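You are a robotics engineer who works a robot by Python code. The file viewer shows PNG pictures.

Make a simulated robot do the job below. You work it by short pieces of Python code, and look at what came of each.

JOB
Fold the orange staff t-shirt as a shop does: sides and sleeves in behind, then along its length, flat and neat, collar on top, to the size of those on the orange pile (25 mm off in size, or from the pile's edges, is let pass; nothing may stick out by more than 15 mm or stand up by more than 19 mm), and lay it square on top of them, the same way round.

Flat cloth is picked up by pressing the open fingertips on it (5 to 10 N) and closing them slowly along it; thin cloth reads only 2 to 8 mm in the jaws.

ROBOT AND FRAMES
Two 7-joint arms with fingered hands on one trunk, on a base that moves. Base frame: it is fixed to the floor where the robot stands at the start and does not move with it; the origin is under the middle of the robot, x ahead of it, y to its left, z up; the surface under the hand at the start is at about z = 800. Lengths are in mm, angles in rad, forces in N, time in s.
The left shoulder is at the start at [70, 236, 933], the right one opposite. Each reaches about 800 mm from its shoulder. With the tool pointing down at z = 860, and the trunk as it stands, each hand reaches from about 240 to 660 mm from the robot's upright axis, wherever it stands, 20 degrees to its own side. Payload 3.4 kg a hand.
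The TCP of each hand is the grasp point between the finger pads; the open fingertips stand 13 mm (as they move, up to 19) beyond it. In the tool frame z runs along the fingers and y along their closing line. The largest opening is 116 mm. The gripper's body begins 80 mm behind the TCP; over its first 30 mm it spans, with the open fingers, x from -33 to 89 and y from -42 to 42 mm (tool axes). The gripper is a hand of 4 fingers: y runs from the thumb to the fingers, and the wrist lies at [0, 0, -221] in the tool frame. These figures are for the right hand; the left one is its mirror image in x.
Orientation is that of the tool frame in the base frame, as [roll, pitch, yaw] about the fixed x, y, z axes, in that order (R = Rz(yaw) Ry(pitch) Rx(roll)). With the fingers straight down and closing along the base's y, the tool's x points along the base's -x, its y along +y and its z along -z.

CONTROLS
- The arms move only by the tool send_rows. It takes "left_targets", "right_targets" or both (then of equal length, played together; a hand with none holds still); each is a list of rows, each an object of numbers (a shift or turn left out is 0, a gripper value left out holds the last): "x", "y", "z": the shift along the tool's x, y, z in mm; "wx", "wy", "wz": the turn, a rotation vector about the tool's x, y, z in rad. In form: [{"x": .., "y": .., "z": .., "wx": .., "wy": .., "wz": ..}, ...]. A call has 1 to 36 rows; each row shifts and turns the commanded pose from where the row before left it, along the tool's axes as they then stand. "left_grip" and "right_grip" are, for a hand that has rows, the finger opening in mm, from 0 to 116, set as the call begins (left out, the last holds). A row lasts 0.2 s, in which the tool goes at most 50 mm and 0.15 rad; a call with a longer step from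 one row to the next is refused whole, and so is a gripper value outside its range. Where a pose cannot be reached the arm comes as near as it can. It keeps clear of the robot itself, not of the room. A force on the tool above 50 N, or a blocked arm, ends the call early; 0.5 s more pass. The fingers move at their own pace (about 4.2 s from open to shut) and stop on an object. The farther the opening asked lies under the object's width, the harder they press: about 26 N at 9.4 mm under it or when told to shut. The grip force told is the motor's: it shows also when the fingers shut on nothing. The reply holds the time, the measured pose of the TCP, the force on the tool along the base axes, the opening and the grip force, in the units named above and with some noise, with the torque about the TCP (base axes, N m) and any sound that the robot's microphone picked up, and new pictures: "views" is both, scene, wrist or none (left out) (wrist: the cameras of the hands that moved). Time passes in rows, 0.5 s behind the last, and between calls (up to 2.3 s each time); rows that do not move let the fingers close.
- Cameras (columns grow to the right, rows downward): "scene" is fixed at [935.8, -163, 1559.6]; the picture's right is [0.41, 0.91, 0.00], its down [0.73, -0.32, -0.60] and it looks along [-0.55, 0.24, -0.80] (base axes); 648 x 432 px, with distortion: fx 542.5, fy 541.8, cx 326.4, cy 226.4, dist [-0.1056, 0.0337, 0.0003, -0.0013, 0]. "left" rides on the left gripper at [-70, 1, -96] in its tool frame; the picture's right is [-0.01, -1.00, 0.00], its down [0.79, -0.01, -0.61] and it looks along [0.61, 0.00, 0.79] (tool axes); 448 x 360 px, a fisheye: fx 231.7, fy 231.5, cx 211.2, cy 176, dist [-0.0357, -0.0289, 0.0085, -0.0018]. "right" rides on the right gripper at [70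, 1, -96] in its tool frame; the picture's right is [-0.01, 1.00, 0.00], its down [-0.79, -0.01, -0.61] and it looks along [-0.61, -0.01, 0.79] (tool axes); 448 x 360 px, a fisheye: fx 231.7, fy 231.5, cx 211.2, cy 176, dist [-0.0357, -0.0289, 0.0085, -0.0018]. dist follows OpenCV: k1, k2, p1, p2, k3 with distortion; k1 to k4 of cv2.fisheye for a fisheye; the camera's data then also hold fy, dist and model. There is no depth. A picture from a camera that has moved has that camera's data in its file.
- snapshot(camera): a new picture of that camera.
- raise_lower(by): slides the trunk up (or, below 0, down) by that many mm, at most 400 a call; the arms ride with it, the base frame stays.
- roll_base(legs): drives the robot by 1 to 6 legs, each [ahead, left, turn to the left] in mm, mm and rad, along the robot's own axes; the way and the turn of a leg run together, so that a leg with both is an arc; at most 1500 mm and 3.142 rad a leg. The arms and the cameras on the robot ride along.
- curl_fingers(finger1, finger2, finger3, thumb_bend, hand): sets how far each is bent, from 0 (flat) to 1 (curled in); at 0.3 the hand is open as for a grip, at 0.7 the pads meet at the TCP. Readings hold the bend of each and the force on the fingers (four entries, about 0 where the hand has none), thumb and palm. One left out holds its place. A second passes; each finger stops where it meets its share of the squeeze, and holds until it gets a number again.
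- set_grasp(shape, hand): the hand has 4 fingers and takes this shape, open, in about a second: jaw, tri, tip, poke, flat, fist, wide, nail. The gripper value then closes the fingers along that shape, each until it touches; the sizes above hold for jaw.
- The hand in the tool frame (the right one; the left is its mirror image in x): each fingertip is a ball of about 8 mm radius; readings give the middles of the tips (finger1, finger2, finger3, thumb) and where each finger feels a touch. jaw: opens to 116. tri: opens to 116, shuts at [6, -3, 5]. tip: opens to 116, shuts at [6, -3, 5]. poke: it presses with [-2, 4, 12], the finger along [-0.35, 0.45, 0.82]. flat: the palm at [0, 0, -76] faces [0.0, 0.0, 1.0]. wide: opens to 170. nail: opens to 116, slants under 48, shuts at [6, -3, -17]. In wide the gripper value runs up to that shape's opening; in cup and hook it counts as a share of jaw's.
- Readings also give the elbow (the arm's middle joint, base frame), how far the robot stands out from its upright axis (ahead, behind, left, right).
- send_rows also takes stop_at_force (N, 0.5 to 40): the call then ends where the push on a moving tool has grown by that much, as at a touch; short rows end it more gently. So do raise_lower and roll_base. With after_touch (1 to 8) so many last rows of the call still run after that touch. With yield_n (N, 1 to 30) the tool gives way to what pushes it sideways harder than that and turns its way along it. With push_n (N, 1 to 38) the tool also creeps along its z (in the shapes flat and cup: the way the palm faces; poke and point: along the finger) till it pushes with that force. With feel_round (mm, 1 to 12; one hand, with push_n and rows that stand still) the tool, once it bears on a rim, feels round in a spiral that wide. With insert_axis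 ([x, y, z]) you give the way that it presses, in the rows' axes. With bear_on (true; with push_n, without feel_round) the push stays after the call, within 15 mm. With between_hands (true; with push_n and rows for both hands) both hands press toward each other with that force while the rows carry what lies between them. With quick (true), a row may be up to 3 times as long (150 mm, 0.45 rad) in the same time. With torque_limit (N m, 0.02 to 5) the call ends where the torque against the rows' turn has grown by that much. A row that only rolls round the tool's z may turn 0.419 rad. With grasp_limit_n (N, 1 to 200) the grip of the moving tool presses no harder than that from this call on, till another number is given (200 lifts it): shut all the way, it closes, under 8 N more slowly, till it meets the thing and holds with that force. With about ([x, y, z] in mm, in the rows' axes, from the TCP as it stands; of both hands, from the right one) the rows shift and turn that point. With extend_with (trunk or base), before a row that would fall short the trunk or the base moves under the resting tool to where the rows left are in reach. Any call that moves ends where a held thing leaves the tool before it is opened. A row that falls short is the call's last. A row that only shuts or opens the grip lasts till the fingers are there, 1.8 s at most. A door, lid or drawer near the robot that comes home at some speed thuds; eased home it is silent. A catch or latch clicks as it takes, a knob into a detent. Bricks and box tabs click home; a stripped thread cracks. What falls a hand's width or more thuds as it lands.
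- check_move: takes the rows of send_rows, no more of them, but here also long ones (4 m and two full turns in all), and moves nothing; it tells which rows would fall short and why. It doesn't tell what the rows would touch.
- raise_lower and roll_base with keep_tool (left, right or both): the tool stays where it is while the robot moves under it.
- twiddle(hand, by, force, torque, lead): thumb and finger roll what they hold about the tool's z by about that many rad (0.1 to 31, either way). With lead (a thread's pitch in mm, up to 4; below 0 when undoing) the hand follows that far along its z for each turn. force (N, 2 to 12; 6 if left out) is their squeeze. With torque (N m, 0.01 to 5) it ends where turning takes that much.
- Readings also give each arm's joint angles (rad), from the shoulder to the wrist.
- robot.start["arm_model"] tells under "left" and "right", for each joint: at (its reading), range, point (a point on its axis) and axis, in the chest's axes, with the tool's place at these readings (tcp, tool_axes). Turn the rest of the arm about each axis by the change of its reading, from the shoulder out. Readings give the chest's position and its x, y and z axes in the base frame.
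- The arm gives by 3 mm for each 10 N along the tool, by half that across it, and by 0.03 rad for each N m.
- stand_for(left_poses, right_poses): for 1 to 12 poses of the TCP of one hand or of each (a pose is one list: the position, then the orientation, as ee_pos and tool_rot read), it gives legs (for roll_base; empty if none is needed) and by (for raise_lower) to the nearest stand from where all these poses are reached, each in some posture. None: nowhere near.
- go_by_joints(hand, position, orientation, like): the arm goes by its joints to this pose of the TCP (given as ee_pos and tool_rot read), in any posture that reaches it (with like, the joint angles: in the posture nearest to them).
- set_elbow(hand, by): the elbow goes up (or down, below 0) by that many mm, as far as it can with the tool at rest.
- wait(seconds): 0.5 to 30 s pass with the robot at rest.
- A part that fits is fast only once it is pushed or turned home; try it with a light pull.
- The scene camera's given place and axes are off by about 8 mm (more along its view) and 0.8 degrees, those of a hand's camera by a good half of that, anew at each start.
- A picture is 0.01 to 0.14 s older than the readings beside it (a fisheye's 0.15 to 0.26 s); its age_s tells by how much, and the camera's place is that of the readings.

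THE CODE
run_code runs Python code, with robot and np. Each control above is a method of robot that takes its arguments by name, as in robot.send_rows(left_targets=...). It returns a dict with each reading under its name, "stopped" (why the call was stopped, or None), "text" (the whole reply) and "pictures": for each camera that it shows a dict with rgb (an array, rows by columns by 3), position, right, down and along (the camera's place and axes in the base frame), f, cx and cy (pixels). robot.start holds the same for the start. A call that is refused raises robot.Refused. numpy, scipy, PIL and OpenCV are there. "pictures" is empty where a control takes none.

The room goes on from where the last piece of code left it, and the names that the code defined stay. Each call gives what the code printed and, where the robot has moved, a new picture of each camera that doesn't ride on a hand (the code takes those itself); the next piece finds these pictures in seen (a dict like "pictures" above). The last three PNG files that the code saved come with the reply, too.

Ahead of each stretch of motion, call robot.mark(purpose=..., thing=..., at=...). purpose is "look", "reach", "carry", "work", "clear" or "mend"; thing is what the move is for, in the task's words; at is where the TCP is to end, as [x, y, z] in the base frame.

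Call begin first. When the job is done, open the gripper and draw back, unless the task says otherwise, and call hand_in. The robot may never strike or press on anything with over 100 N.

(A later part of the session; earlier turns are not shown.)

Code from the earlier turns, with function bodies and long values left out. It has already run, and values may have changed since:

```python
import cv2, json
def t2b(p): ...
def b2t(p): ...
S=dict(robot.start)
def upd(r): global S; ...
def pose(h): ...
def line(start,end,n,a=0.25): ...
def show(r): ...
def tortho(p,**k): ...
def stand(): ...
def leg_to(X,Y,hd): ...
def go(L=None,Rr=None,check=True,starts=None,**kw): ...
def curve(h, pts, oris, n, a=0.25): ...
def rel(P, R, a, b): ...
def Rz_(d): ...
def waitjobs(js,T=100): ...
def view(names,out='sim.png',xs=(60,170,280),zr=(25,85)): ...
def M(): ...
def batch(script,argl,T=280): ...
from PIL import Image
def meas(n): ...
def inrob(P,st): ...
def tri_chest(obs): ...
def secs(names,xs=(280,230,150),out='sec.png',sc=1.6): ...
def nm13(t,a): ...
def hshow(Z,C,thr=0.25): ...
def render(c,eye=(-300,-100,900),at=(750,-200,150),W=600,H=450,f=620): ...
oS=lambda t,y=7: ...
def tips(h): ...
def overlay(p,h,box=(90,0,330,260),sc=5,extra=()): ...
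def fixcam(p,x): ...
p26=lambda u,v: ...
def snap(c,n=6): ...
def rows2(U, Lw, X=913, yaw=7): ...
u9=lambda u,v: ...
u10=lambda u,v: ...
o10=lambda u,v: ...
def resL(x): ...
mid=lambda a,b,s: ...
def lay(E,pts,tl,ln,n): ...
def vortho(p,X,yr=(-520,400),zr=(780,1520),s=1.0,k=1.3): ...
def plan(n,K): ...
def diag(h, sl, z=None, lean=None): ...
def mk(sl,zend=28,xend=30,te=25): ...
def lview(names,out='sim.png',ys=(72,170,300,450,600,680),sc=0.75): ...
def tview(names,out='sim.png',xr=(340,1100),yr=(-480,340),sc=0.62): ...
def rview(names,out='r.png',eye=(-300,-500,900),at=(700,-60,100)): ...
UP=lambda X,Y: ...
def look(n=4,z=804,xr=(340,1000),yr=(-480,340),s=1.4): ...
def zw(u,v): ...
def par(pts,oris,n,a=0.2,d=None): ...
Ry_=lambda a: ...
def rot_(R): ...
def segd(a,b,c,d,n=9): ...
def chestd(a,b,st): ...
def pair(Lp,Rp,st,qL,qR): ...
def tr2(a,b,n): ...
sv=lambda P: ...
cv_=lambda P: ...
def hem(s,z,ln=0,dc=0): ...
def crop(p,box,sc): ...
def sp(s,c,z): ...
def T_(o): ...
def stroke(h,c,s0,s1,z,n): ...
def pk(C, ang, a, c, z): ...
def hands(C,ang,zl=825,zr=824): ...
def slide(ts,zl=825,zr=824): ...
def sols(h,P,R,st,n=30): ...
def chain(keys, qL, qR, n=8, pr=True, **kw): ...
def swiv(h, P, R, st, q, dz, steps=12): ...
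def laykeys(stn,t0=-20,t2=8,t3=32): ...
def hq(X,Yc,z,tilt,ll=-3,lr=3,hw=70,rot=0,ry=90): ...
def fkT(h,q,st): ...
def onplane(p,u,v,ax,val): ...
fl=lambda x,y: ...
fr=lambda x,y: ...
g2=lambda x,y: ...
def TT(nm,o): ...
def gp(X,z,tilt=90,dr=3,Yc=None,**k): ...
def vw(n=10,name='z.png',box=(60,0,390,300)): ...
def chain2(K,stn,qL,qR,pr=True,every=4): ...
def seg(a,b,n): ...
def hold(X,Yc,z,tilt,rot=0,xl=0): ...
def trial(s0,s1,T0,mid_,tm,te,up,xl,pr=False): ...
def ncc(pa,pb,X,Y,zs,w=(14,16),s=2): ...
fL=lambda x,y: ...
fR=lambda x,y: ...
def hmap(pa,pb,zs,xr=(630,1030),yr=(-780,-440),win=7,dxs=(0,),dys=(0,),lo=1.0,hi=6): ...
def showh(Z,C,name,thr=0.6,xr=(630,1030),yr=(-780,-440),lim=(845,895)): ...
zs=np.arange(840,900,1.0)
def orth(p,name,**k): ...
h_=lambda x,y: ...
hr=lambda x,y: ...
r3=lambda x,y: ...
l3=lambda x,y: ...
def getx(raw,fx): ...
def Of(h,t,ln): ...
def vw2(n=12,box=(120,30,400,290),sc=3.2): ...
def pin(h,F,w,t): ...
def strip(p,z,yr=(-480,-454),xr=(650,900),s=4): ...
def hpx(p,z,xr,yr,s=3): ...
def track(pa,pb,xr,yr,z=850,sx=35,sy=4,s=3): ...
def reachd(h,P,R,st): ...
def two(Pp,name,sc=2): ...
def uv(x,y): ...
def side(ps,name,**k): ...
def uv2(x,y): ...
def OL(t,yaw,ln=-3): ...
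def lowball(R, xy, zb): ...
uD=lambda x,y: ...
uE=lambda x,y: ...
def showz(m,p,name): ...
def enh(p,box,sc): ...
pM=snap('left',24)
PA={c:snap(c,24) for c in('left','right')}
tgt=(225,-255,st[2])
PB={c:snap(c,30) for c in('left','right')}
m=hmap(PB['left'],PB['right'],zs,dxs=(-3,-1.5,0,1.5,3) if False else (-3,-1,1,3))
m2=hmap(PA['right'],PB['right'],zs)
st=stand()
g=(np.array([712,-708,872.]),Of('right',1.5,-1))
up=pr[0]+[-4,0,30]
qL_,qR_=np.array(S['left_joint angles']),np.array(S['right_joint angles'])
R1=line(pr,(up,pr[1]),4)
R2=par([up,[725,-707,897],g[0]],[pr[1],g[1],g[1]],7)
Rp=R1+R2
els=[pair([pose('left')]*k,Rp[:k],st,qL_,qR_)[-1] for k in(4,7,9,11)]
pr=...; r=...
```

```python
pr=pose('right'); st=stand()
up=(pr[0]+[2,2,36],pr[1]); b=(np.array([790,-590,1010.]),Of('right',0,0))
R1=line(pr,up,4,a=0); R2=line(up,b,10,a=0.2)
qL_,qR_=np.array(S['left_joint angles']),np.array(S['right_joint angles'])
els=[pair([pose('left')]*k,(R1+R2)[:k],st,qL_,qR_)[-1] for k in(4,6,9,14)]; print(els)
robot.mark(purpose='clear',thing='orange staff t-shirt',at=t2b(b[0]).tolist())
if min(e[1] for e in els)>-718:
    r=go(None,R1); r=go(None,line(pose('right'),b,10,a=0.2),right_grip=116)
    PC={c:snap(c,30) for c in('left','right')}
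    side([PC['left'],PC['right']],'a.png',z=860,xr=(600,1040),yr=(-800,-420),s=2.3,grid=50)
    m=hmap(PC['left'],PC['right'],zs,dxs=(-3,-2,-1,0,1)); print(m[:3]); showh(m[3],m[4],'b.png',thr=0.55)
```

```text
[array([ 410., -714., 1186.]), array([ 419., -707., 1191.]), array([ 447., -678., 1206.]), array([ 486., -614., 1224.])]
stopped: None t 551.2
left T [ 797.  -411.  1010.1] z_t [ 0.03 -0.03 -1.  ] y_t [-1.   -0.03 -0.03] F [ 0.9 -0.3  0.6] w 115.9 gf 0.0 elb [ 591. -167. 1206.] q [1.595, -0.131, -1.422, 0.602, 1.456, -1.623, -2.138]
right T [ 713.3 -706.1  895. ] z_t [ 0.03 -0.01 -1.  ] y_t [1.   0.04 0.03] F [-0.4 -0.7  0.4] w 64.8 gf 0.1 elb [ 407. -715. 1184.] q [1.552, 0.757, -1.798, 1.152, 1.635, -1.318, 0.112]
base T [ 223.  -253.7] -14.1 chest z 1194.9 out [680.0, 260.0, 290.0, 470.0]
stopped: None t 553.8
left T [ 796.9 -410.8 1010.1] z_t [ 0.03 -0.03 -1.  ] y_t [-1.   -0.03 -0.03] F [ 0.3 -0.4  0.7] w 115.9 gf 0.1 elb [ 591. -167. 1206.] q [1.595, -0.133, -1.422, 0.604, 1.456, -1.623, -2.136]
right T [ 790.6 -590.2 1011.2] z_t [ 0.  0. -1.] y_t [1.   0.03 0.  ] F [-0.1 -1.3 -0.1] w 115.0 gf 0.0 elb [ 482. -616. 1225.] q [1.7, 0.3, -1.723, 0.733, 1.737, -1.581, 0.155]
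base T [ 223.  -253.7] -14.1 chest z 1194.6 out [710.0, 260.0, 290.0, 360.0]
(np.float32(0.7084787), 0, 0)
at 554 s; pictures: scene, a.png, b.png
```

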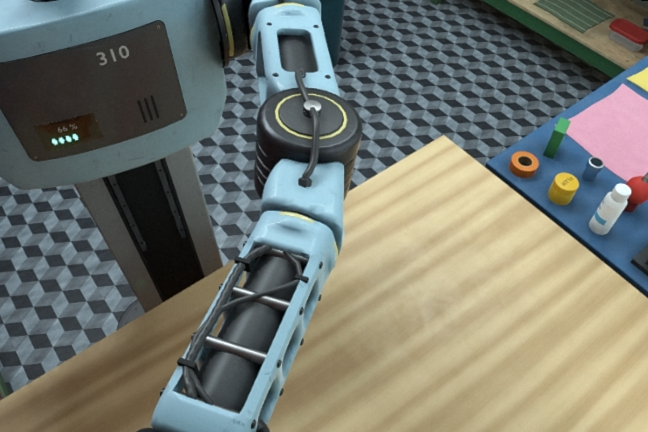

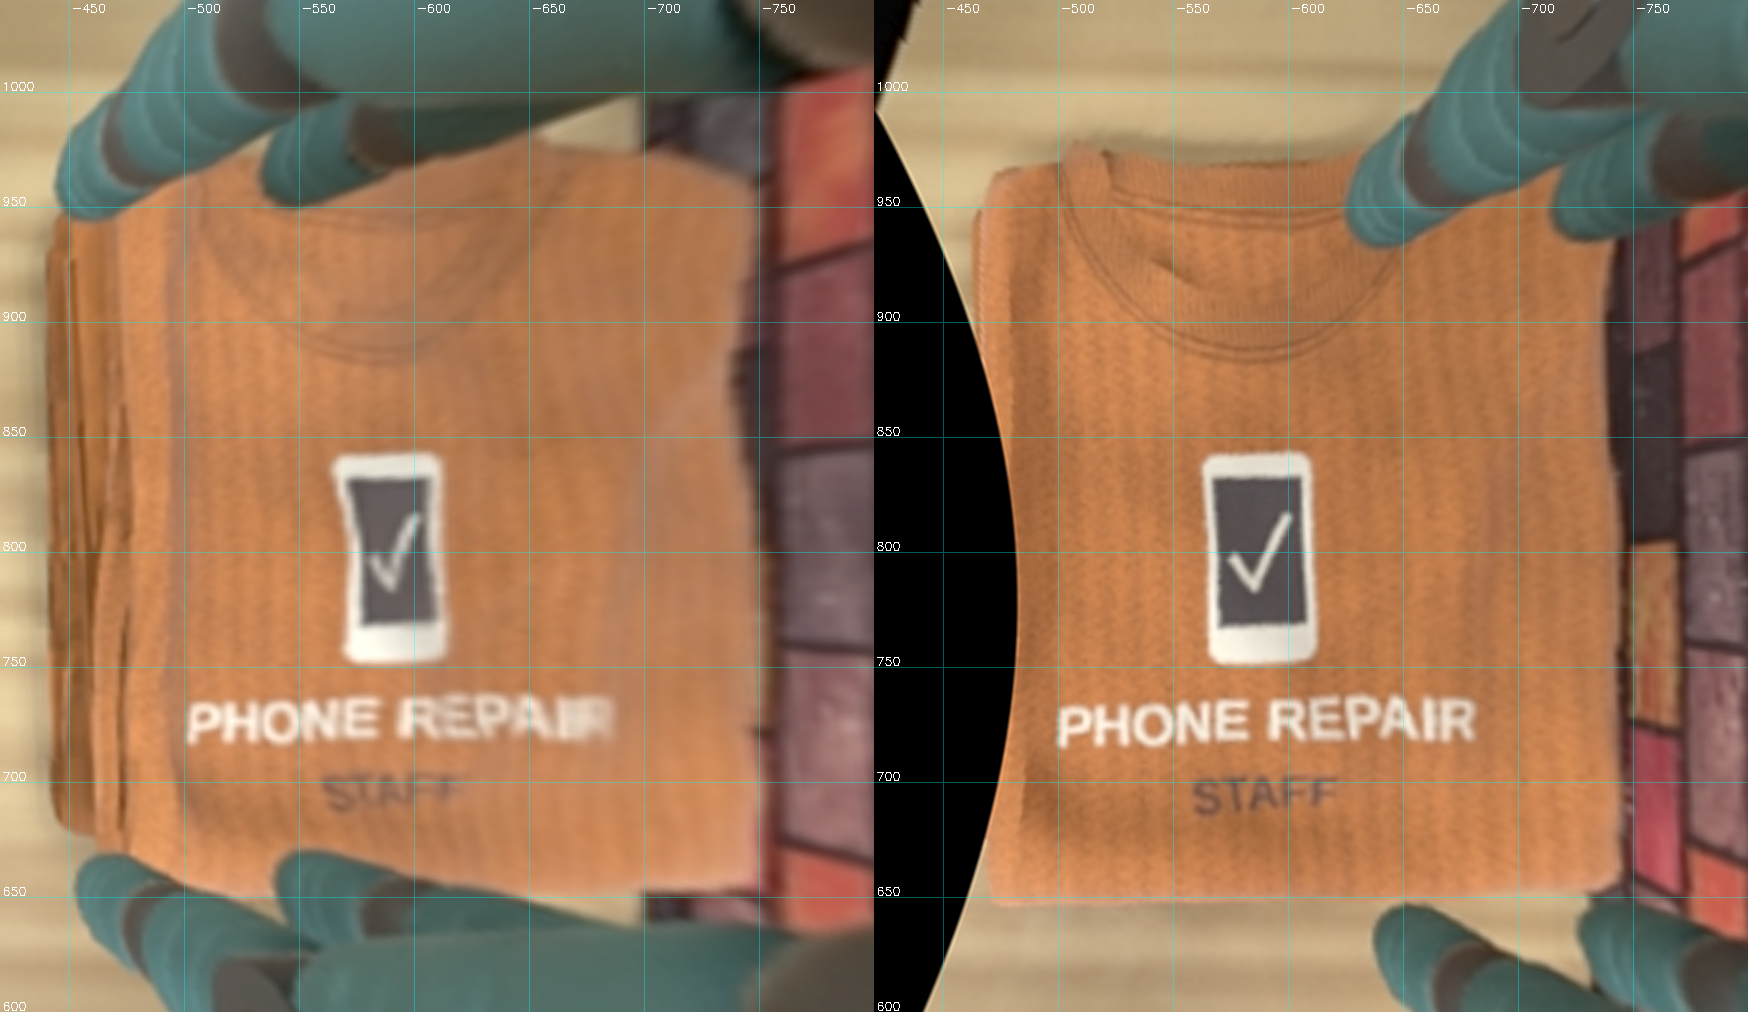

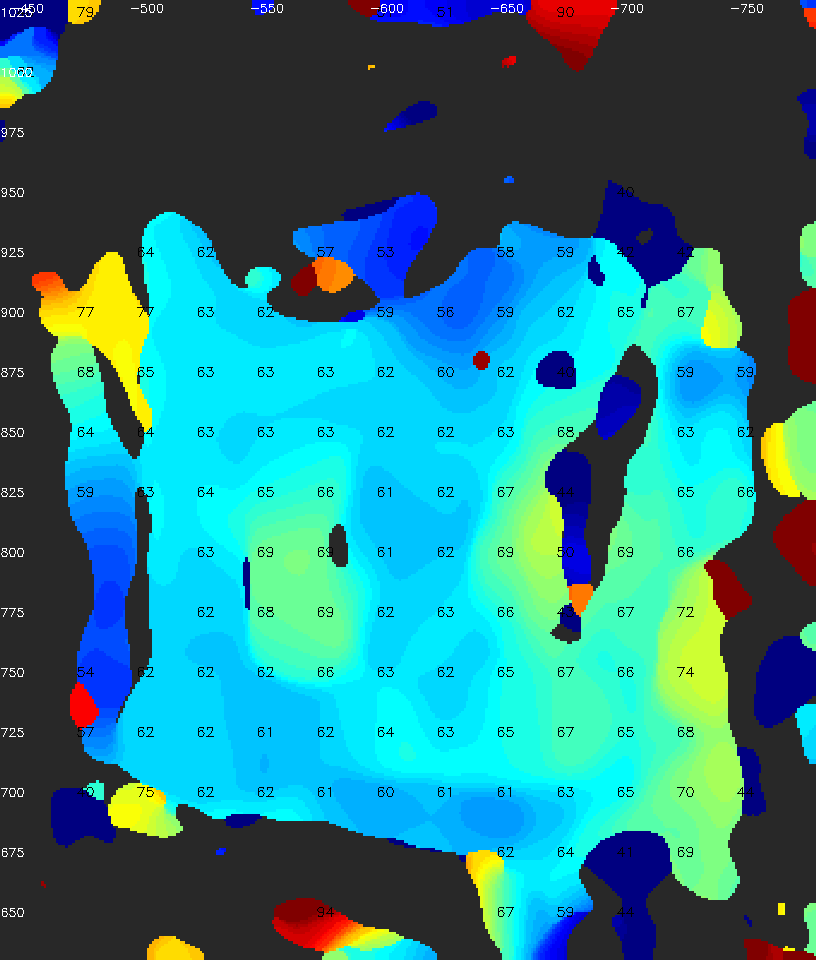

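```python
zf=np.arange(846,886,1.0)
def multi(ps,xr=(630,1010),yr=(-770,-450),win=4,lo=0.9,hi=4):
    G=lambda x:cv2.GaussianBlur(x,(0,0),win)
    out=[]
    for z in zf:
        A=[]
        for p in ps:
            I=tortho(p,z=z,xr=xr,yr=yr,s=1,grid=0).astype(np.float32)[:xr[1]-xr[0],:yr[1]-yr[0]]
            ok=((I[...,0]>I[...,2]+8)|(I.min(2)>150))&(I.sum(2)>60); ok=cv2.erode(ok.astype(np.uint8),np.ones((9,9))).astype(np.float32)
            g=I.sum(2); A.append((cv2.GaussianBlur(g,(0,0),lo)-cv2.GaussianBlur(g,(0,0),hi),ok))
        s=0;w=0
        for i in range(len(A)):
            for j in range(i):
                (a,ma),(b,mb)=A[i],A[j]; mm=ma*mb
                c=G(a*b*mm)/np.sqrt(G(a*a*mm)*G(b*b*mm)+1e-2); ww=G(mm); s=s+c*ww; w=w+ww
        out.append(s/(w+0.3))
    out=np.array(out); return zf[out.argmax(0)],out.max(0)
Z,C=multi([PA['left'],PC['left'],PC['right'],pM])
showh(Z,C,'a.png',thr=0.35,xr=(630,1010),yr=(-770,-450))
for X in range(670,970,20): print(X,[(int(Z[1010-X,-450-Y])-800,round(float(C[1010-X,-450-Y]),1)) for Y in(-476,-480,-484,-488,-494,-504)])
```

```text
670 [(73, 0.2), (73, 0.3), (75, 0.2), (47, 0.3), (47, 0.2), (75, 0.3)]
690 [(61, 0.6), (78, 0.6), (77, 0.7), (77, 0.7), (75, 0.6), (68, 0.5)]
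710 [(62, 0.5), (69, 0.6), (69, 0.6), (72, 0.6), (71, 0.6), (60, 0.5)]
730 [(61, 0.6), (57, 0.4), (52, 0.4), (66, 0.3), (62, 0.8), (59, 0.6)]
750 [(65, 0.8), (65, 0.7), (66, 0.6), (65, 0.5), (64, 0.6), (61, 0.6)]
770 [(65, 0.7), (64, 0.7), (63, 0.5), (63, 0.4), (63, 0.6), (62, 0.6)]
790 [(69, 0.8), (70, 0.7), (72, 0.5), (67, 0.3), (65, 0.4), (62, 0.6)]
810 [(66, 0.8), (66, 0.7), (79, 0.5), (81, 0.2), (66, 0.3), (64, 0.5)]
830 [(67, 0.8), (69, 0.7), (72, 0.6), (71, 0.5), (70, 0.4), (63, 0.6)]
850 [(67, 0.6), (76, 0.7), (76, 0.8), (77, 0.8), (76, 0.4), (62, 0.5)]
870 [(65, 0.7), (76, 0.6), (76, 0.7), (76, 0.6), (66, 0.5), (63, 0.6)]
890 [(65, 0.6), (77, 0.6), (76, 0.7), (75, 0.6), (64, 0.5), (62, 0.5)]
910 [(78, 0.5), (78, 0.7), (76, 0.6), (76, 0.6), (65, 0.5), (64, 0.5)]
930 [(58, 0.6), (76, 0.6), (75, 0.6), (74, 0.5), (69, 0.3), (62, 0.5)]
950 [(58, 0.3), (85, 0.3), (85, 0.3), (83, 0.2), (60, 0.2), (65, 0.4)]
at 554 s; pictures: a.png
```

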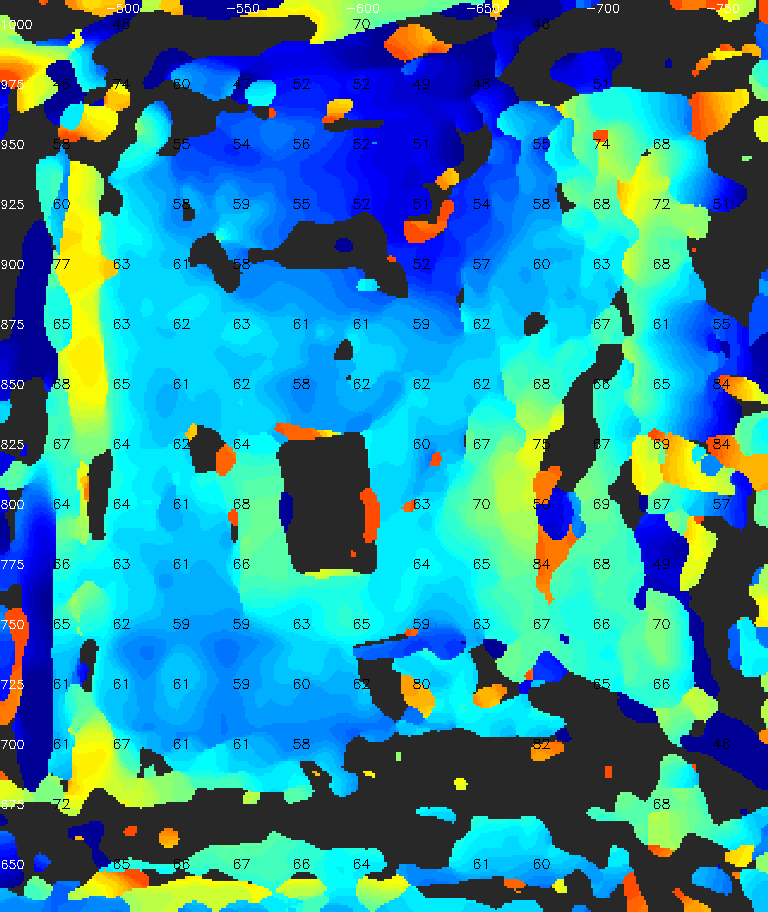

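```python
st=stand(); tgt=(368,-335,st[2]); stn=(*tgt,st[3])
GL=(np.array([893,-504,876.]),Of('left',0,-3)); GR=(np.array([925,-699,874.]),Rz_(-4)@Of('right',0,0))
print(round(reachd('left',*GL,stn)),round(reachd('right',*GR,stn)), rel(b2t(S['right_elbow']),np.eye(3),st,stn)[0].round())
a,b=rel(*pose('left'),st,stn),rel(*pose('right'),st,stn); print(a[0].round(),b[0].round())
qL_,qR_=np.array(S['left_joint angles']),np.array(S['right_joint angles'])
Lp=line(a,GL,12); Rp=line(b,GR,12)
els=[pair(Lp[:k],Rp[:k],stn,qL_,qR_)[2:] for k in(3,6,9,12)]
for e in els: print(e)
if min(e[-1][1] for e in els)>-714:
    robot.mark(purpose='reach',thing='orange staff t-shirt',at=t2b(GL[0]).tolist())
    r=upd(robot.roll_base(legs=[leg_to(*tgt)])); show(r)
```

```text
549 564 [ 627. -698. 1225.]
[ 942. -492. 1010.] [ 936. -672. 1011.]
(0, 0, 180, 100, array([ 745., -243., 1192.]), array([ 629., -701., 1214.]))
(0, 0, 180, 100, array([ 748., -233., 1168.]), array([ 627., -707., 1193.]))
(0, 0, 180, 100, array([ 746., -229., 1146.]), array([ 627., -706., 1172.]))
(0, 0, 180, 100, array([ 744., -229., 1135.]), array([ 627., -702., 1160.]))
stopped: None t 555.9
left T [ 942.6 -491.  1009.2] z_t [ 0.03 -0.03 -1.  ] y_t [-1.   -0.03 -0.03] F [ 0.6 -0.5  0. ] w 115.9 gf 0.0 elb [ 736. -248. 1205.] q [1.595, -0.133, -1.422, 0.6, 1.456, -1.623, -2.138]
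right T [ 936.4 -670.  1009.5] z_t [ 0.  0. -1.] y_t [1.   0.03 0.  ] F [ 0.1 -0.2  0.1] w 115.0 gf 0.0 elb [ 627. -695. 1225.] q [1.698, 0.298, -1.723, 0.73, 1.737, -1.581, 0.154]
base T [ 366.4 -335.2] -13.7 chest z 1194.6 out [710.0, 260.0, 290.0, 360.0]
at 556 s; pictures: scene
```

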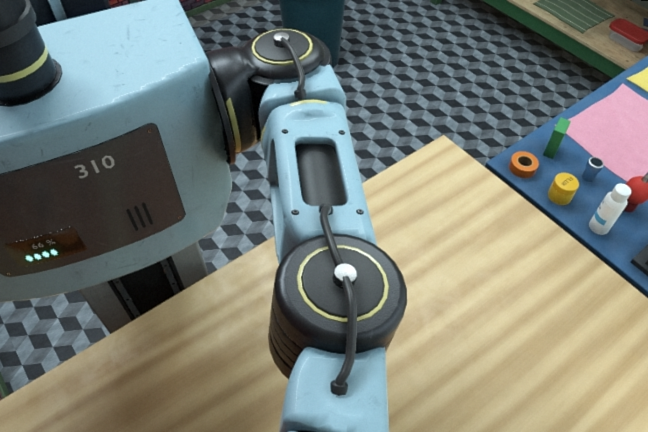

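```python
GL=(np.array([893,-504,886.]),Of('left',0,-3)); GR=(np.array([926,-698,884.]),Rz_(-4)@Of('right',0,0))
r=go(line(pose('left'),GL,17),line(pose('right'),GR,17),left_grip=48,right_grip=28)
print(tips('left').round(1),tips('right').round(1))
P=vw2(8)
```

```text
stopped: None t 559.7
left T [ 891.8 -503.1  886.6] z_t [ 0.   -0.05 -1.  ] y_t [-1.   -0.04 -0.  ] F [ 1.  -0.4  0.4] w 48.0 gf 0.1 elb [ 740. -224. 1136.] q [1.346, -0.044, -1.477, 0.878, 1.346, -1.454, -1.95]
right T [ 925.2 -697.6  884.4] z_t [ 0.  0. -1.] y_t [ 1.   -0.03  0.  ] F [-0.5 -0.3  0.6] w 27.3 gf 0.1 elb [ 621. -707. 1164.] q [1.47, 0.347, -1.716, 0.719, 1.644, -1.374, 0.162]
base T [ 366.5 -335.4] -13.7 chest z 1194.6 out [690.0, 260.0, 290.0, 370.0]
[[ 859.2 -485.2  880.6]
 [ 861.9 -523.4  883.6]
 [ 924.6 -521.4  883.1]
 [ 923.1 -483.5  882.1]] [[ 947.7 -680.   879.6]
 [ 946.7 -716.6  879.6]
 [ 903.  -716.5  879.1]
 [ 903.5 -678.   879.1]]
at 560 s; pictures: scene, z.png
```

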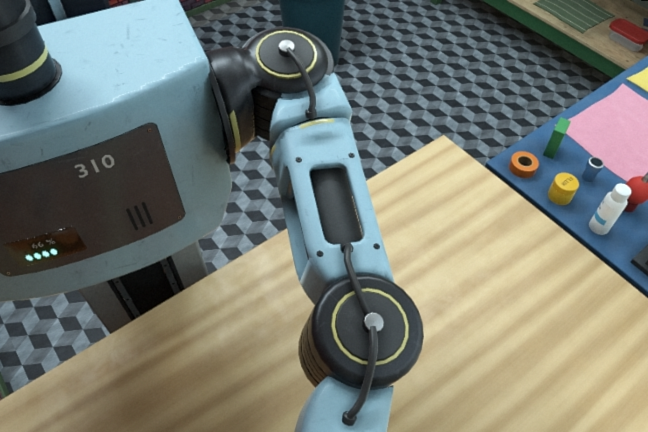

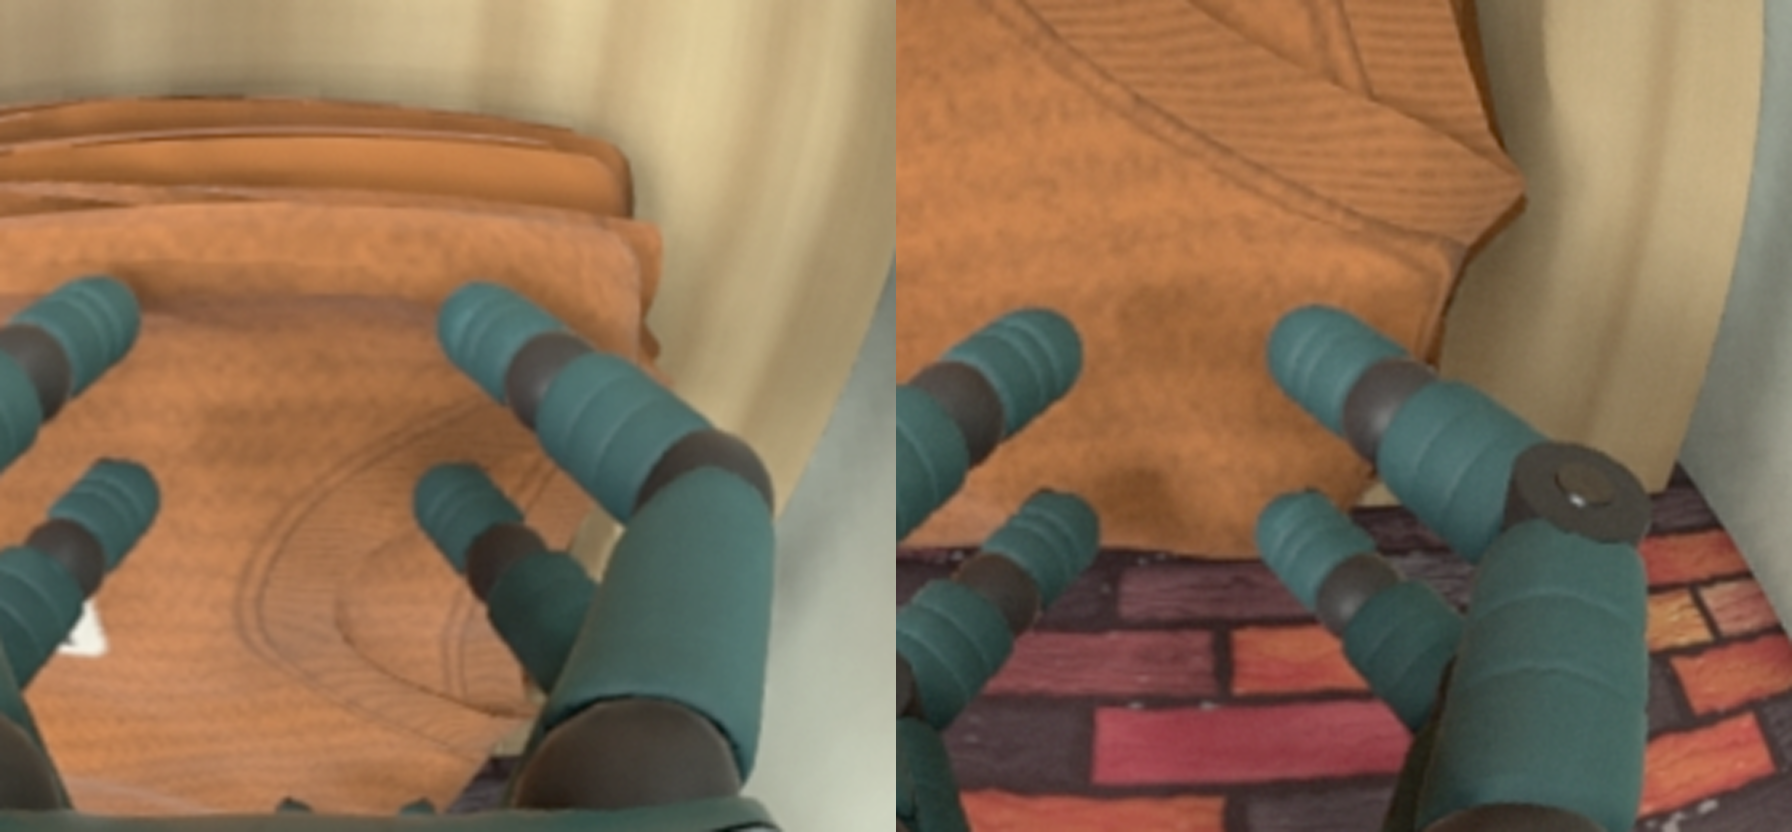

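```python
pl,pr=pose('left'),pose('right')
a=(pl[0]+[0,1.5,-21],pl[1]); b=(pr[0]+[0,-3,-19],pr[1])
robot.mark(purpose='work',thing='orange staff t-shirt',at=t2b(a[0]-[0,0,4]).tolist())
r=go(line(pl,a,5),line(pr,b,5))
pl,pr=pose('left'),pose('right')
r=go([pl]*7,[pr]*7,push_n=10,check=False)
P=vw2(8)
pl,pr=pose('left'),pose('right')
a=(pl[0]+[0,0,62],pl[1]); b=(pr[0]+[4,8,62],pr[1])
robot.mark(purpose='clear',thing='orange staff t-shirt',at=t2b(a[0]).tolist())
r=go(line(pl,a,7),curve('right',[pr[0],pr[0]+[0,0,22],b[0]],[pr[1]]*3,7))
PD={c:snap(c,20) for c in('left','right')}
side([PD['left'],PD['right']],'a.png',z=860,xr=(700,1020),yr=(-790,-440),s=2.6,grid=50)
```

```text
stopped: None t 561.2
left T [ 891.3 -501.7  866.2] z_t [ 0.   -0.05 -1.  ] y_t [-1.   -0.04 -0.  ] F [0.6 0.1 2. ] w 48.0 gf 0.0 elb [ 738. -225. 1130.] q [1.326, -0.052, -1.522, 0.846, 1.365, -1.405, -1.962]
right T [ 925.  -700.6  866.1] z_t [ 0.  0. -1.] y_t [ 1.   -0.03  0.  ] F [0.2 0.4 1. ] w 27.3 gf 0.0 elb [ 622. -702. 1154.] q [1.433, 0.323, -1.712, 0.663, 1.635, -1.347, 0.133]
base T [ 366.5 -335.4] -13.7 chest z 1194.5 out [690.0, 260.0, 290.0, 360.0]
stopped: None t 563.2
left T [ 891.2 -501.2  861.9] z_t [ 0.   -0.05 -1.  ] y_t [-1.   -0.04 -0.  ] F [ 0.8 -0.9  8.9] w 47.7 gf 0.1 elb [ 736. -229. 1128.] q [1.318, -0.065, -1.522, 0.82, 1.36, -1.396, -1.976]
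right T [ 925.  -700.   861.4] z_t [ 0.  0. -1.] y_t [ 1.   -0.03  0.  ] F [-0.1  0.3  8.9] w 27.9 gf 0.1 elb [ 625. -695. 1150.] q [1.417, 0.3, -1.707, 0.62, 1.634, -1.34, 0.113]
base T [ 366.5 -335.4] -13.7 chest z 1194.6 out [690.0, 260.0, 290.0, 350.0]
stopped: None t 565.6
left T [ 891.4 -501.8  920.5] z_t [ 0.   -0.05 -1.  ] y_t [-1.   -0.04 -0.  ] F [ 0.5 -0.4 -0.4] w 48.0 gf 0.0 elb [ 746. -218. 1152.] q [1.403, -0.019, -1.461, 0.932, 1.382, -1.51, -1.923]
right T [ 929.2 -692.5  918.6] z_t [ 0.  0. -1.] y_t [ 1.   -0.03  0.  ] F [-0.4 -1.2 -0.3] w 27.9 gf 0.0 elb [ 622. -709. 1177.] q [1.515, 0.349, -1.669, 0.742, 1.621, -1.447, 0.182]
base T [ 366.5 -335.4] -13.7 chest z 1194.5 out [690.0, 260.0, 290.0, 370.0]
at 566 s; pictures: scene, z.png, a.png
```

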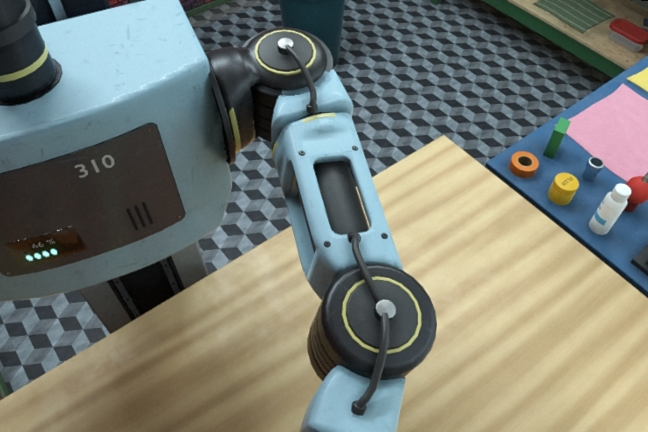

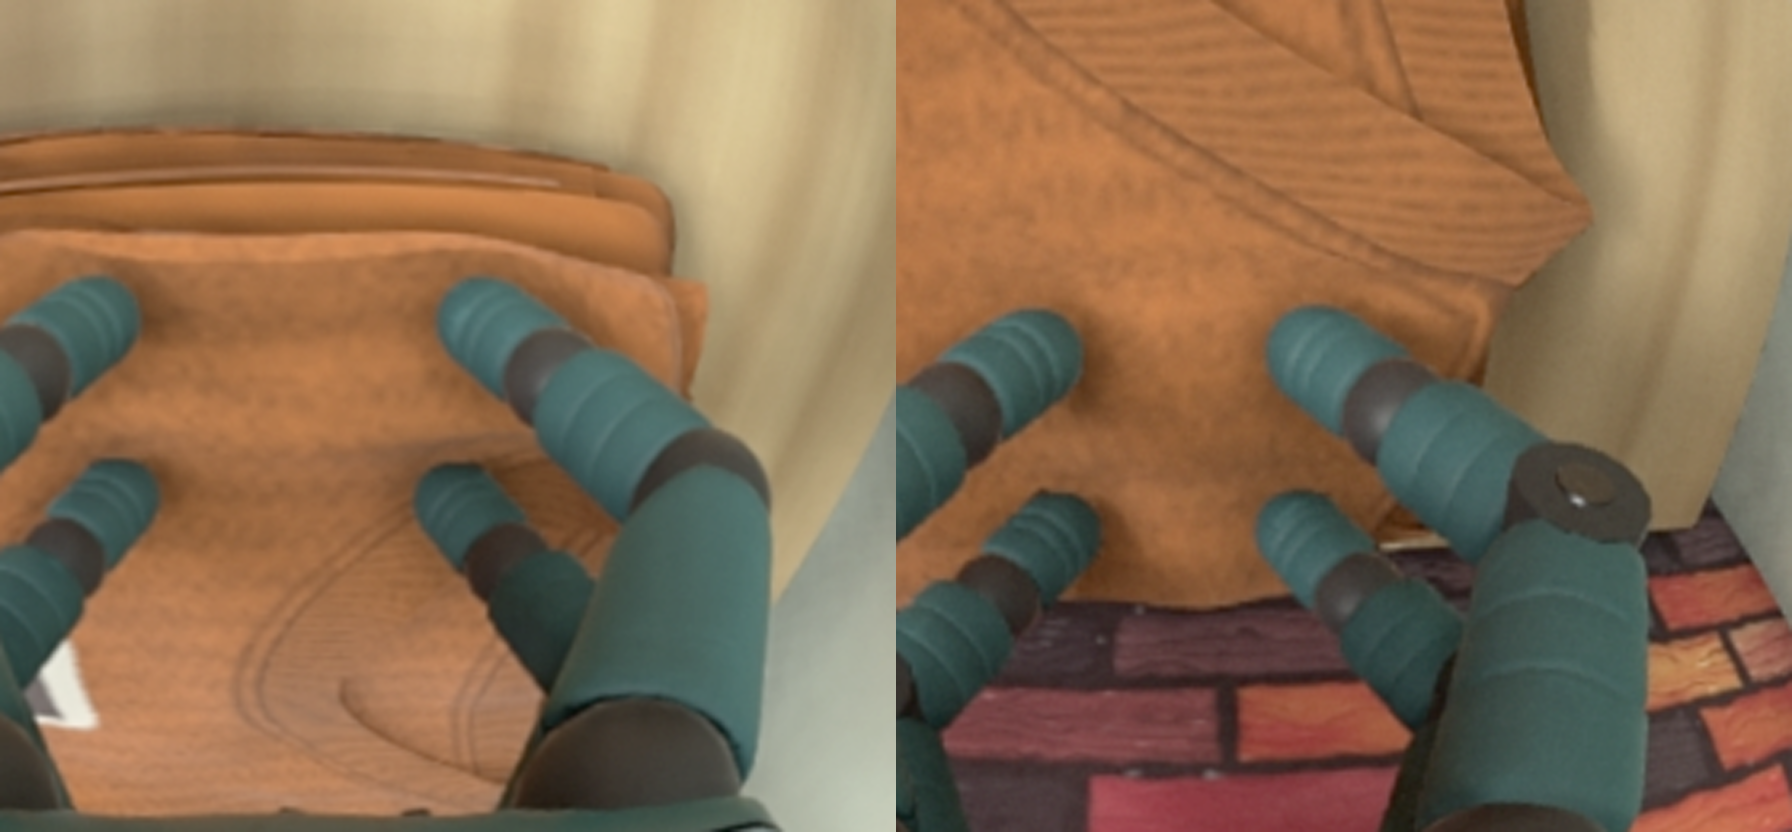

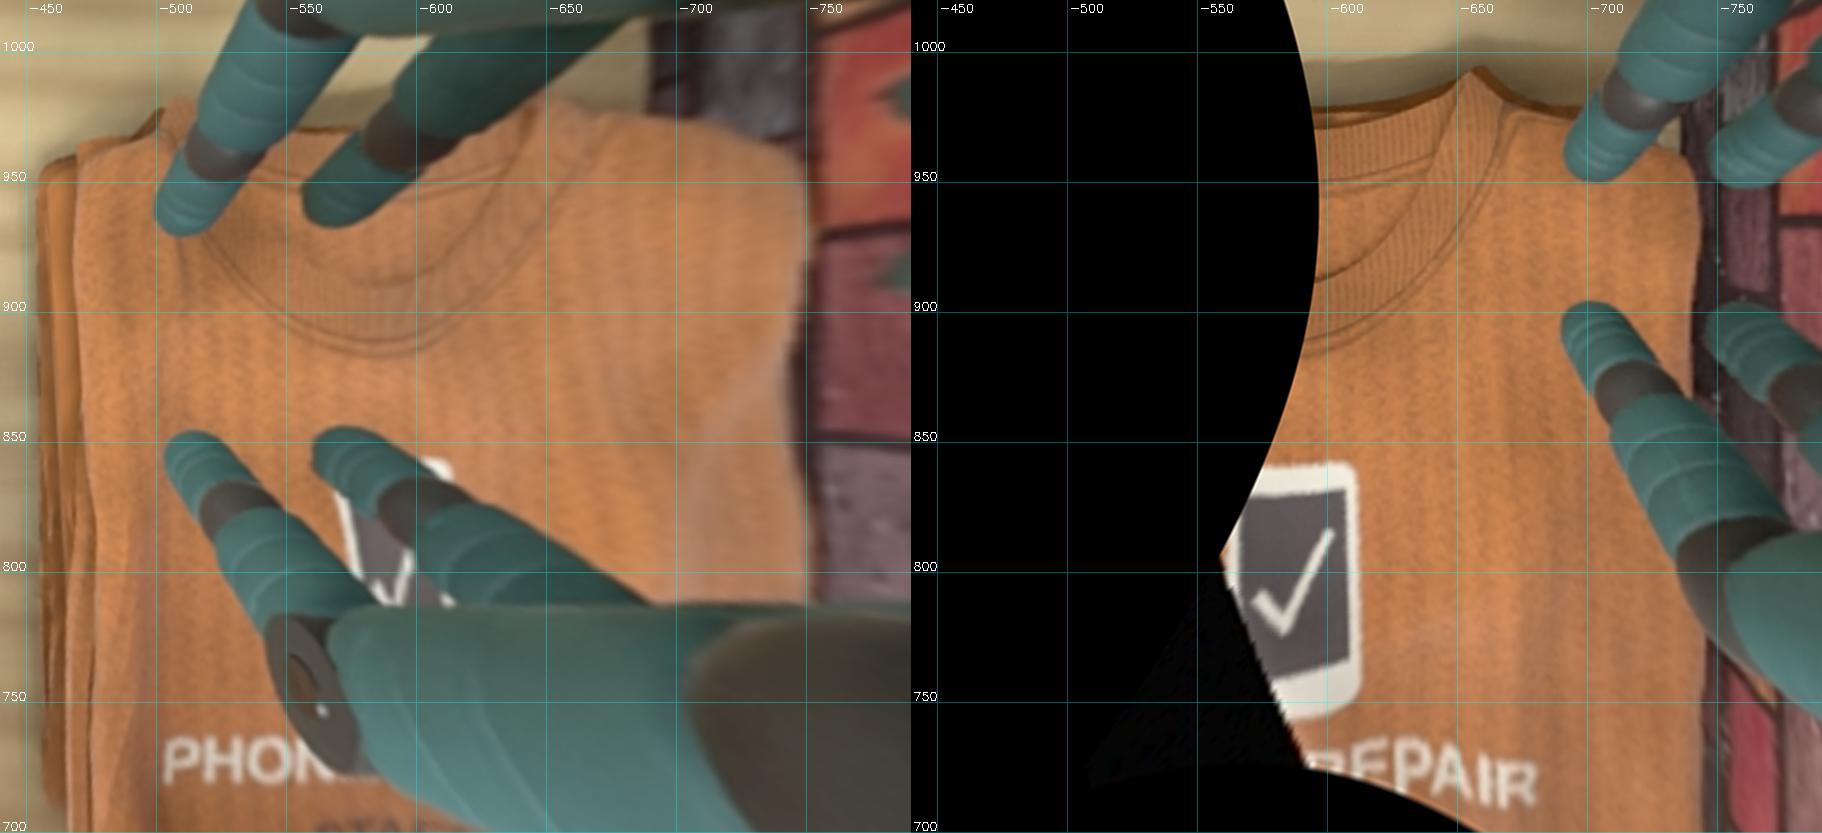

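```python
st=stand(); tgt=(243,-333,st[2])
robot.mark(purpose='reach',thing='orange staff t-shirt',at=t2b(np.array([741,-502,865.])).tolist())
r=upd(robot.roll_base(legs=[leg_to(*tgt)])); show(r)
PE={c:snap(c,12) for c in('left','right')}
st=stand()
GL=(np.array([740,-502,866.]),Of('left',1,-3)); GR=(np.array([803,-690,866.]),Rz_(-2)@Of('right',0,0))
pl,pr=pose('left'),pose('right')
Lp=par([pl[0],[743,-502,900],GL[0]],[pl[1],GL[1],GL[1]],10,d=[0,.5,1]); Rp=line(pr,GR,10)
qL_,qR_=np.array(S['left_joint angles']),np.array(S['right_joint angles'])
els=[pair(Lp[:k],Rp[:k],st,qL_,qR_)[2:] for k in(3,6,10)]
for e in els: print(e)
if min(e[-1][1] for e in els)>-716:
    robot.mark(purpose='work',thing='orange staff t-shirt',at=t2b(GL[0]-[0,0,4]).tolist())
    r=go(Lp,Rp,left_grip=102)
    pl,pr=pose('left'),pose('right')
    r=go([pl]*7,[pr]*7,push_n=10,check=False)
    print(tips('left').round(1),tips('right').round(1))
    P=vw2(8,box=(60,30,400,290),sc=2.7)
```

```text
stopped: None t 567.8
left T [ 767.6 -498.7  920.7] z_t [ 0.   -0.05 -1.  ] y_t [-1.   -0.04 -0.  ] F [0.4 0.  0.1] w 48.0 gf 0.1 elb [ 621. -215. 1152.] q [1.403, -0.019, -1.461, 0.934, 1.382, -1.51, -1.923]
right T [ 805.7 -689.3  919. ] z_t [ 0. -0. -1.] y_t [ 1.   -0.03  0.  ] F [-0.5 -0.6  0. ] w 27.3 gf 0.1 elb [ 499. -705. 1177.] q [1.517, 0.347, -1.67, 0.74, 1.62, -1.449, 0.183]
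base T [ 246.7 -330.1] -13.7 chest z 1194.5 out [690.0, 260.0, 290.0, 370.0]
(0, 0, 195, 107, array([ 629., -210., 1145.]), array([ 504., -707., 1171.]))
(0, 0, 195, 107, array([ 628., -207., 1136.]), array([ 504., -704., 1161.]))
(0, 0, 195, 106, array([ 624., -210., 1124.]), array([ 505., -699., 1151.]))
stopped: None t 570.4
left T [ 739.9 -501.6  866.3] z_t [ 0.02 -0.05 -1.  ] y_t [-1.   -0.04 -0.02] F [ 1.5 -0.1  2.2] w 101.7 gf 0.2 elb [ 618. -209. 1123.] q [1.3, 0.003, -1.511, 1.035, 1.304, -1.426, -1.829]
right T [ 803.  -690.2  866.1] z_t [ 0. -0. -1.] y_t [ 1. -0.  0.] F [-0.3 -0.7  2. ] w 28.8 gf 0.1 elb [ 501. -695. 1150.] q [1.415, 0.311, -1.662, 0.661, 1.587, -1.365, 0.117]
base T [ 246.7 -330.1] -13.7 chest z 1194.5 out [690.0, 260.0, 290.0, 360.0]
stopped: None t 572.5
left T [ 739.9 -502.2  861.2] z_t [ 0.02 -0.05 -1.  ] y_t [-1.   -0.04 -0.01] F [3.  0.4 7.9] w 103.5 gf 0.1 elb [ 616. -211. 1121.] q [1.292, -0.01, -1.513, 1.005, 1.302, -1.417, -1.843]
right T [ 802.8 -690.1  863. ] z_t [ 0. -0. -1.] y_t [ 1. -0.  0.] F [ 0.5 -2.2  9.6] w 27.0 gf 0.1 elb [ 501. -692. 1148.] q [1.405, 0.298, -1.658, 0.635, 1.585, -1.36, 0.105]
base T [ 246.7 -330.1] -13.7 chest z 1194.6 out [690.0, 260.0, 290.0, 350.0]
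[[ 679.9 -485.3  854.5]
 [ 681.5 -523.9  856.4]
 [ 800.  -518.5  858.7]
 [ 797.9 -482.5  855.7]] [[ 824.6 -670.9  858.7]
 [ 824.7 -709.1  858.2]
 [ 780.2 -709.3  857.7]
 [ 780.9 -671.3  858.7]]
at 573 s; pictures: scene, z.png
```

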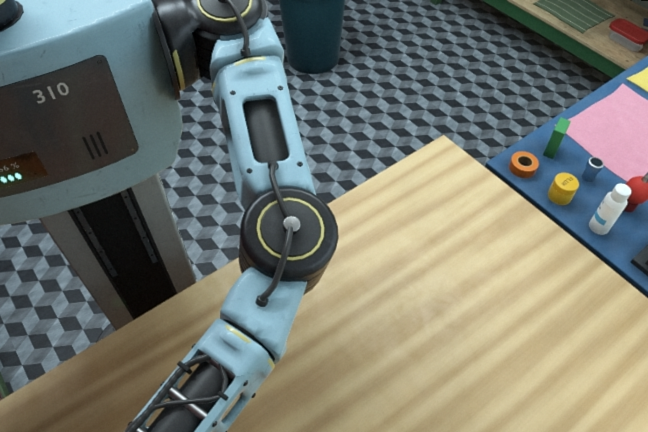

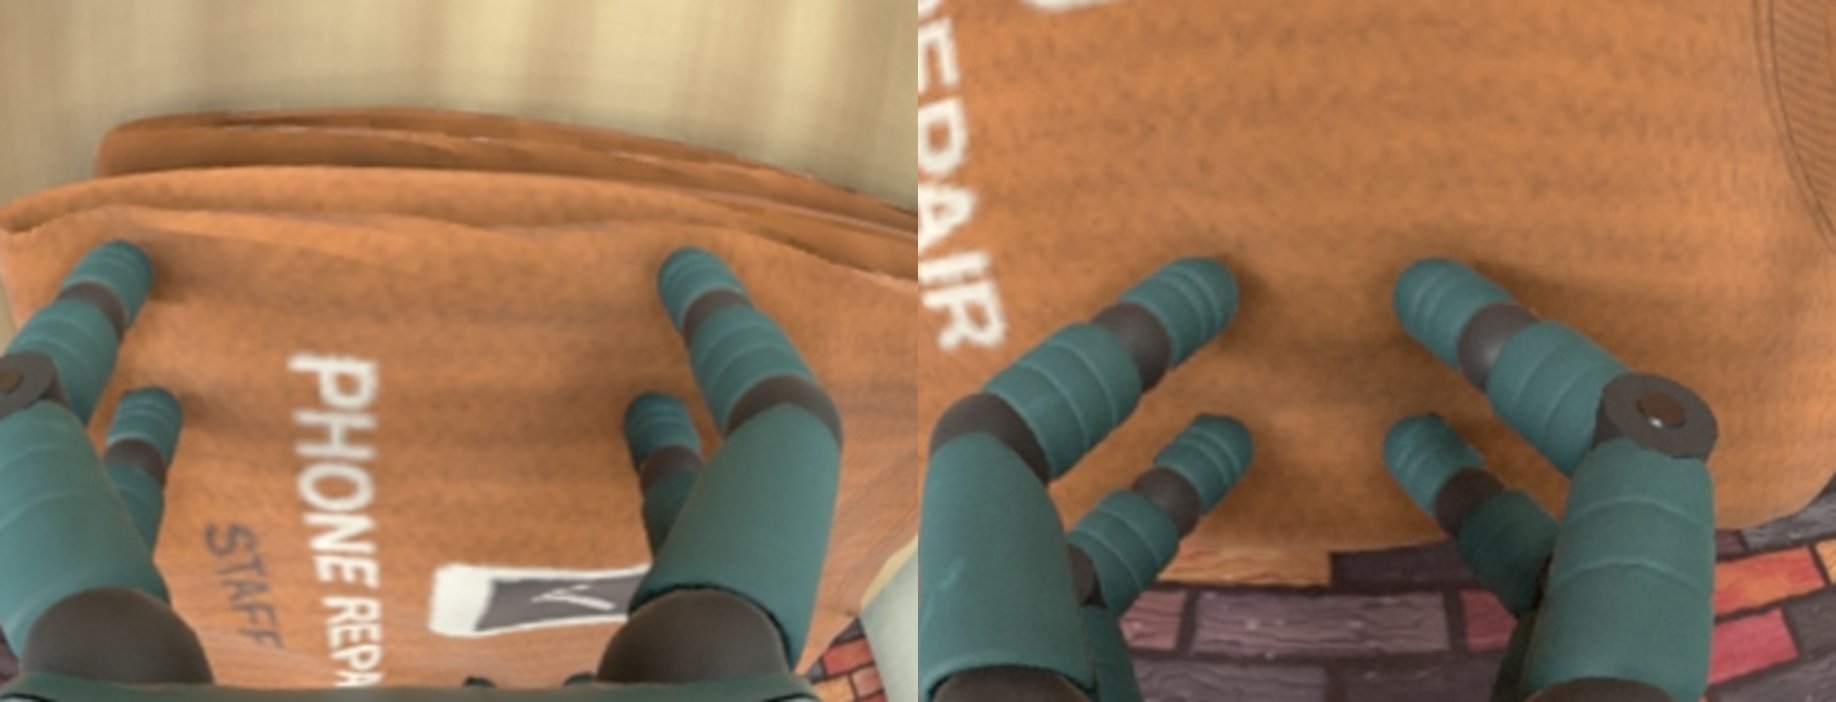

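```python
pl,pr=pose('left'),pose('right'); st=stand()
ul=(pl[0]+[0,0,34],pl[1]); ur=(pr[0]+[0,0,34],pr[1])
a=(np.array([805,-425,1015.]),Of('left',0,-2)); b=(np.array([812,-596,1015.]),Of('right',0,0))
print(round(reachd('left',*a,st)),round(reachd('right',*b,st)))
robot.mark(purpose='clear',thing='orange staff t-shirt',at=t2b(b[0]).tolist())
r=go(line(pl,ul,4,a=0),line(pr,ur,4,a=0))
r=go(line(pose('left'),a,10,a=0.2),line(pose('right'),b,10,a=0.2),left_grip=116,right_grip=116)
PF={c:snap(c,30) for c in('left','right')}
side([PF['left'],PF['right']],'a.png',z=860,xr=(600,1040),yr=(-800,-420),s=2.3,grid=50)
m=hmap(PF['left'],PF['right'],zs,dxs=(-2,-1,0,1)); print(m[:3]); showh(m[3],m[4],'b.png',thr=0.55)
```

```text
526 551
stopped: None t 575.3
left T [ 740.6 -502.6  892.2] z_t [ 0.02 -0.05 -1.  ] y_t [-1.   -0.04 -0.02] F [ 0.5  0.2 -0.1] w 100.8 gf 0.1 elb [ 621. -206. 1133.] q [1.335, 0.012, -1.478, 1.066, 1.316, -1.477, -1.817]
right T [ 802.6 -690.4  893.8] z_t [ 0. -0. -1.] y_t [ 1. -0.  0.] F [-0.3 -0.9  0.1] w 27.9 gf 0.1 elb [ 497. -705. 1163.] q [1.459, 0.349, -1.639, 0.733, 1.576, -1.417, 0.148]
base T [ 246.7 -330.1] -13.7 chest z 1194.5 out [690.0, 260.0, 290.0, 360.0]
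stopped: None t 578.5
left T [ 805.  -424.4 1015.2] z_t [ 0.   -0.04 -1.  ] y_t [-1.   -0.04 -0.  ] F [ 0.7 -0.6  0. ] w 114.7 gf 0.0 elb [ 640. -159. 1188.] q [1.52, 0.192, -1.326, 1.077, 1.426, -1.71, -2.0]
right T [ 812.1 -595.8 1014.2] z_t [ 0.  0. -1.] y_t [1.   0.03 0.  ] F [-0.4 -0.5  0. ] w 115.3 gf 0.0 elb [ 513. -671. 1218.] q [1.655, 0.215, -1.585, 0.803, 1.625, -1.628, 0.318]
base T [ 246.7 -330.1] -13.7 chest z 1195.2 out [700.0, 260.0, 330.0, 330.0]
(np.float32(0.7415271), 0, 0)
at 578 s; pictures: scene, a.png, b.png
```

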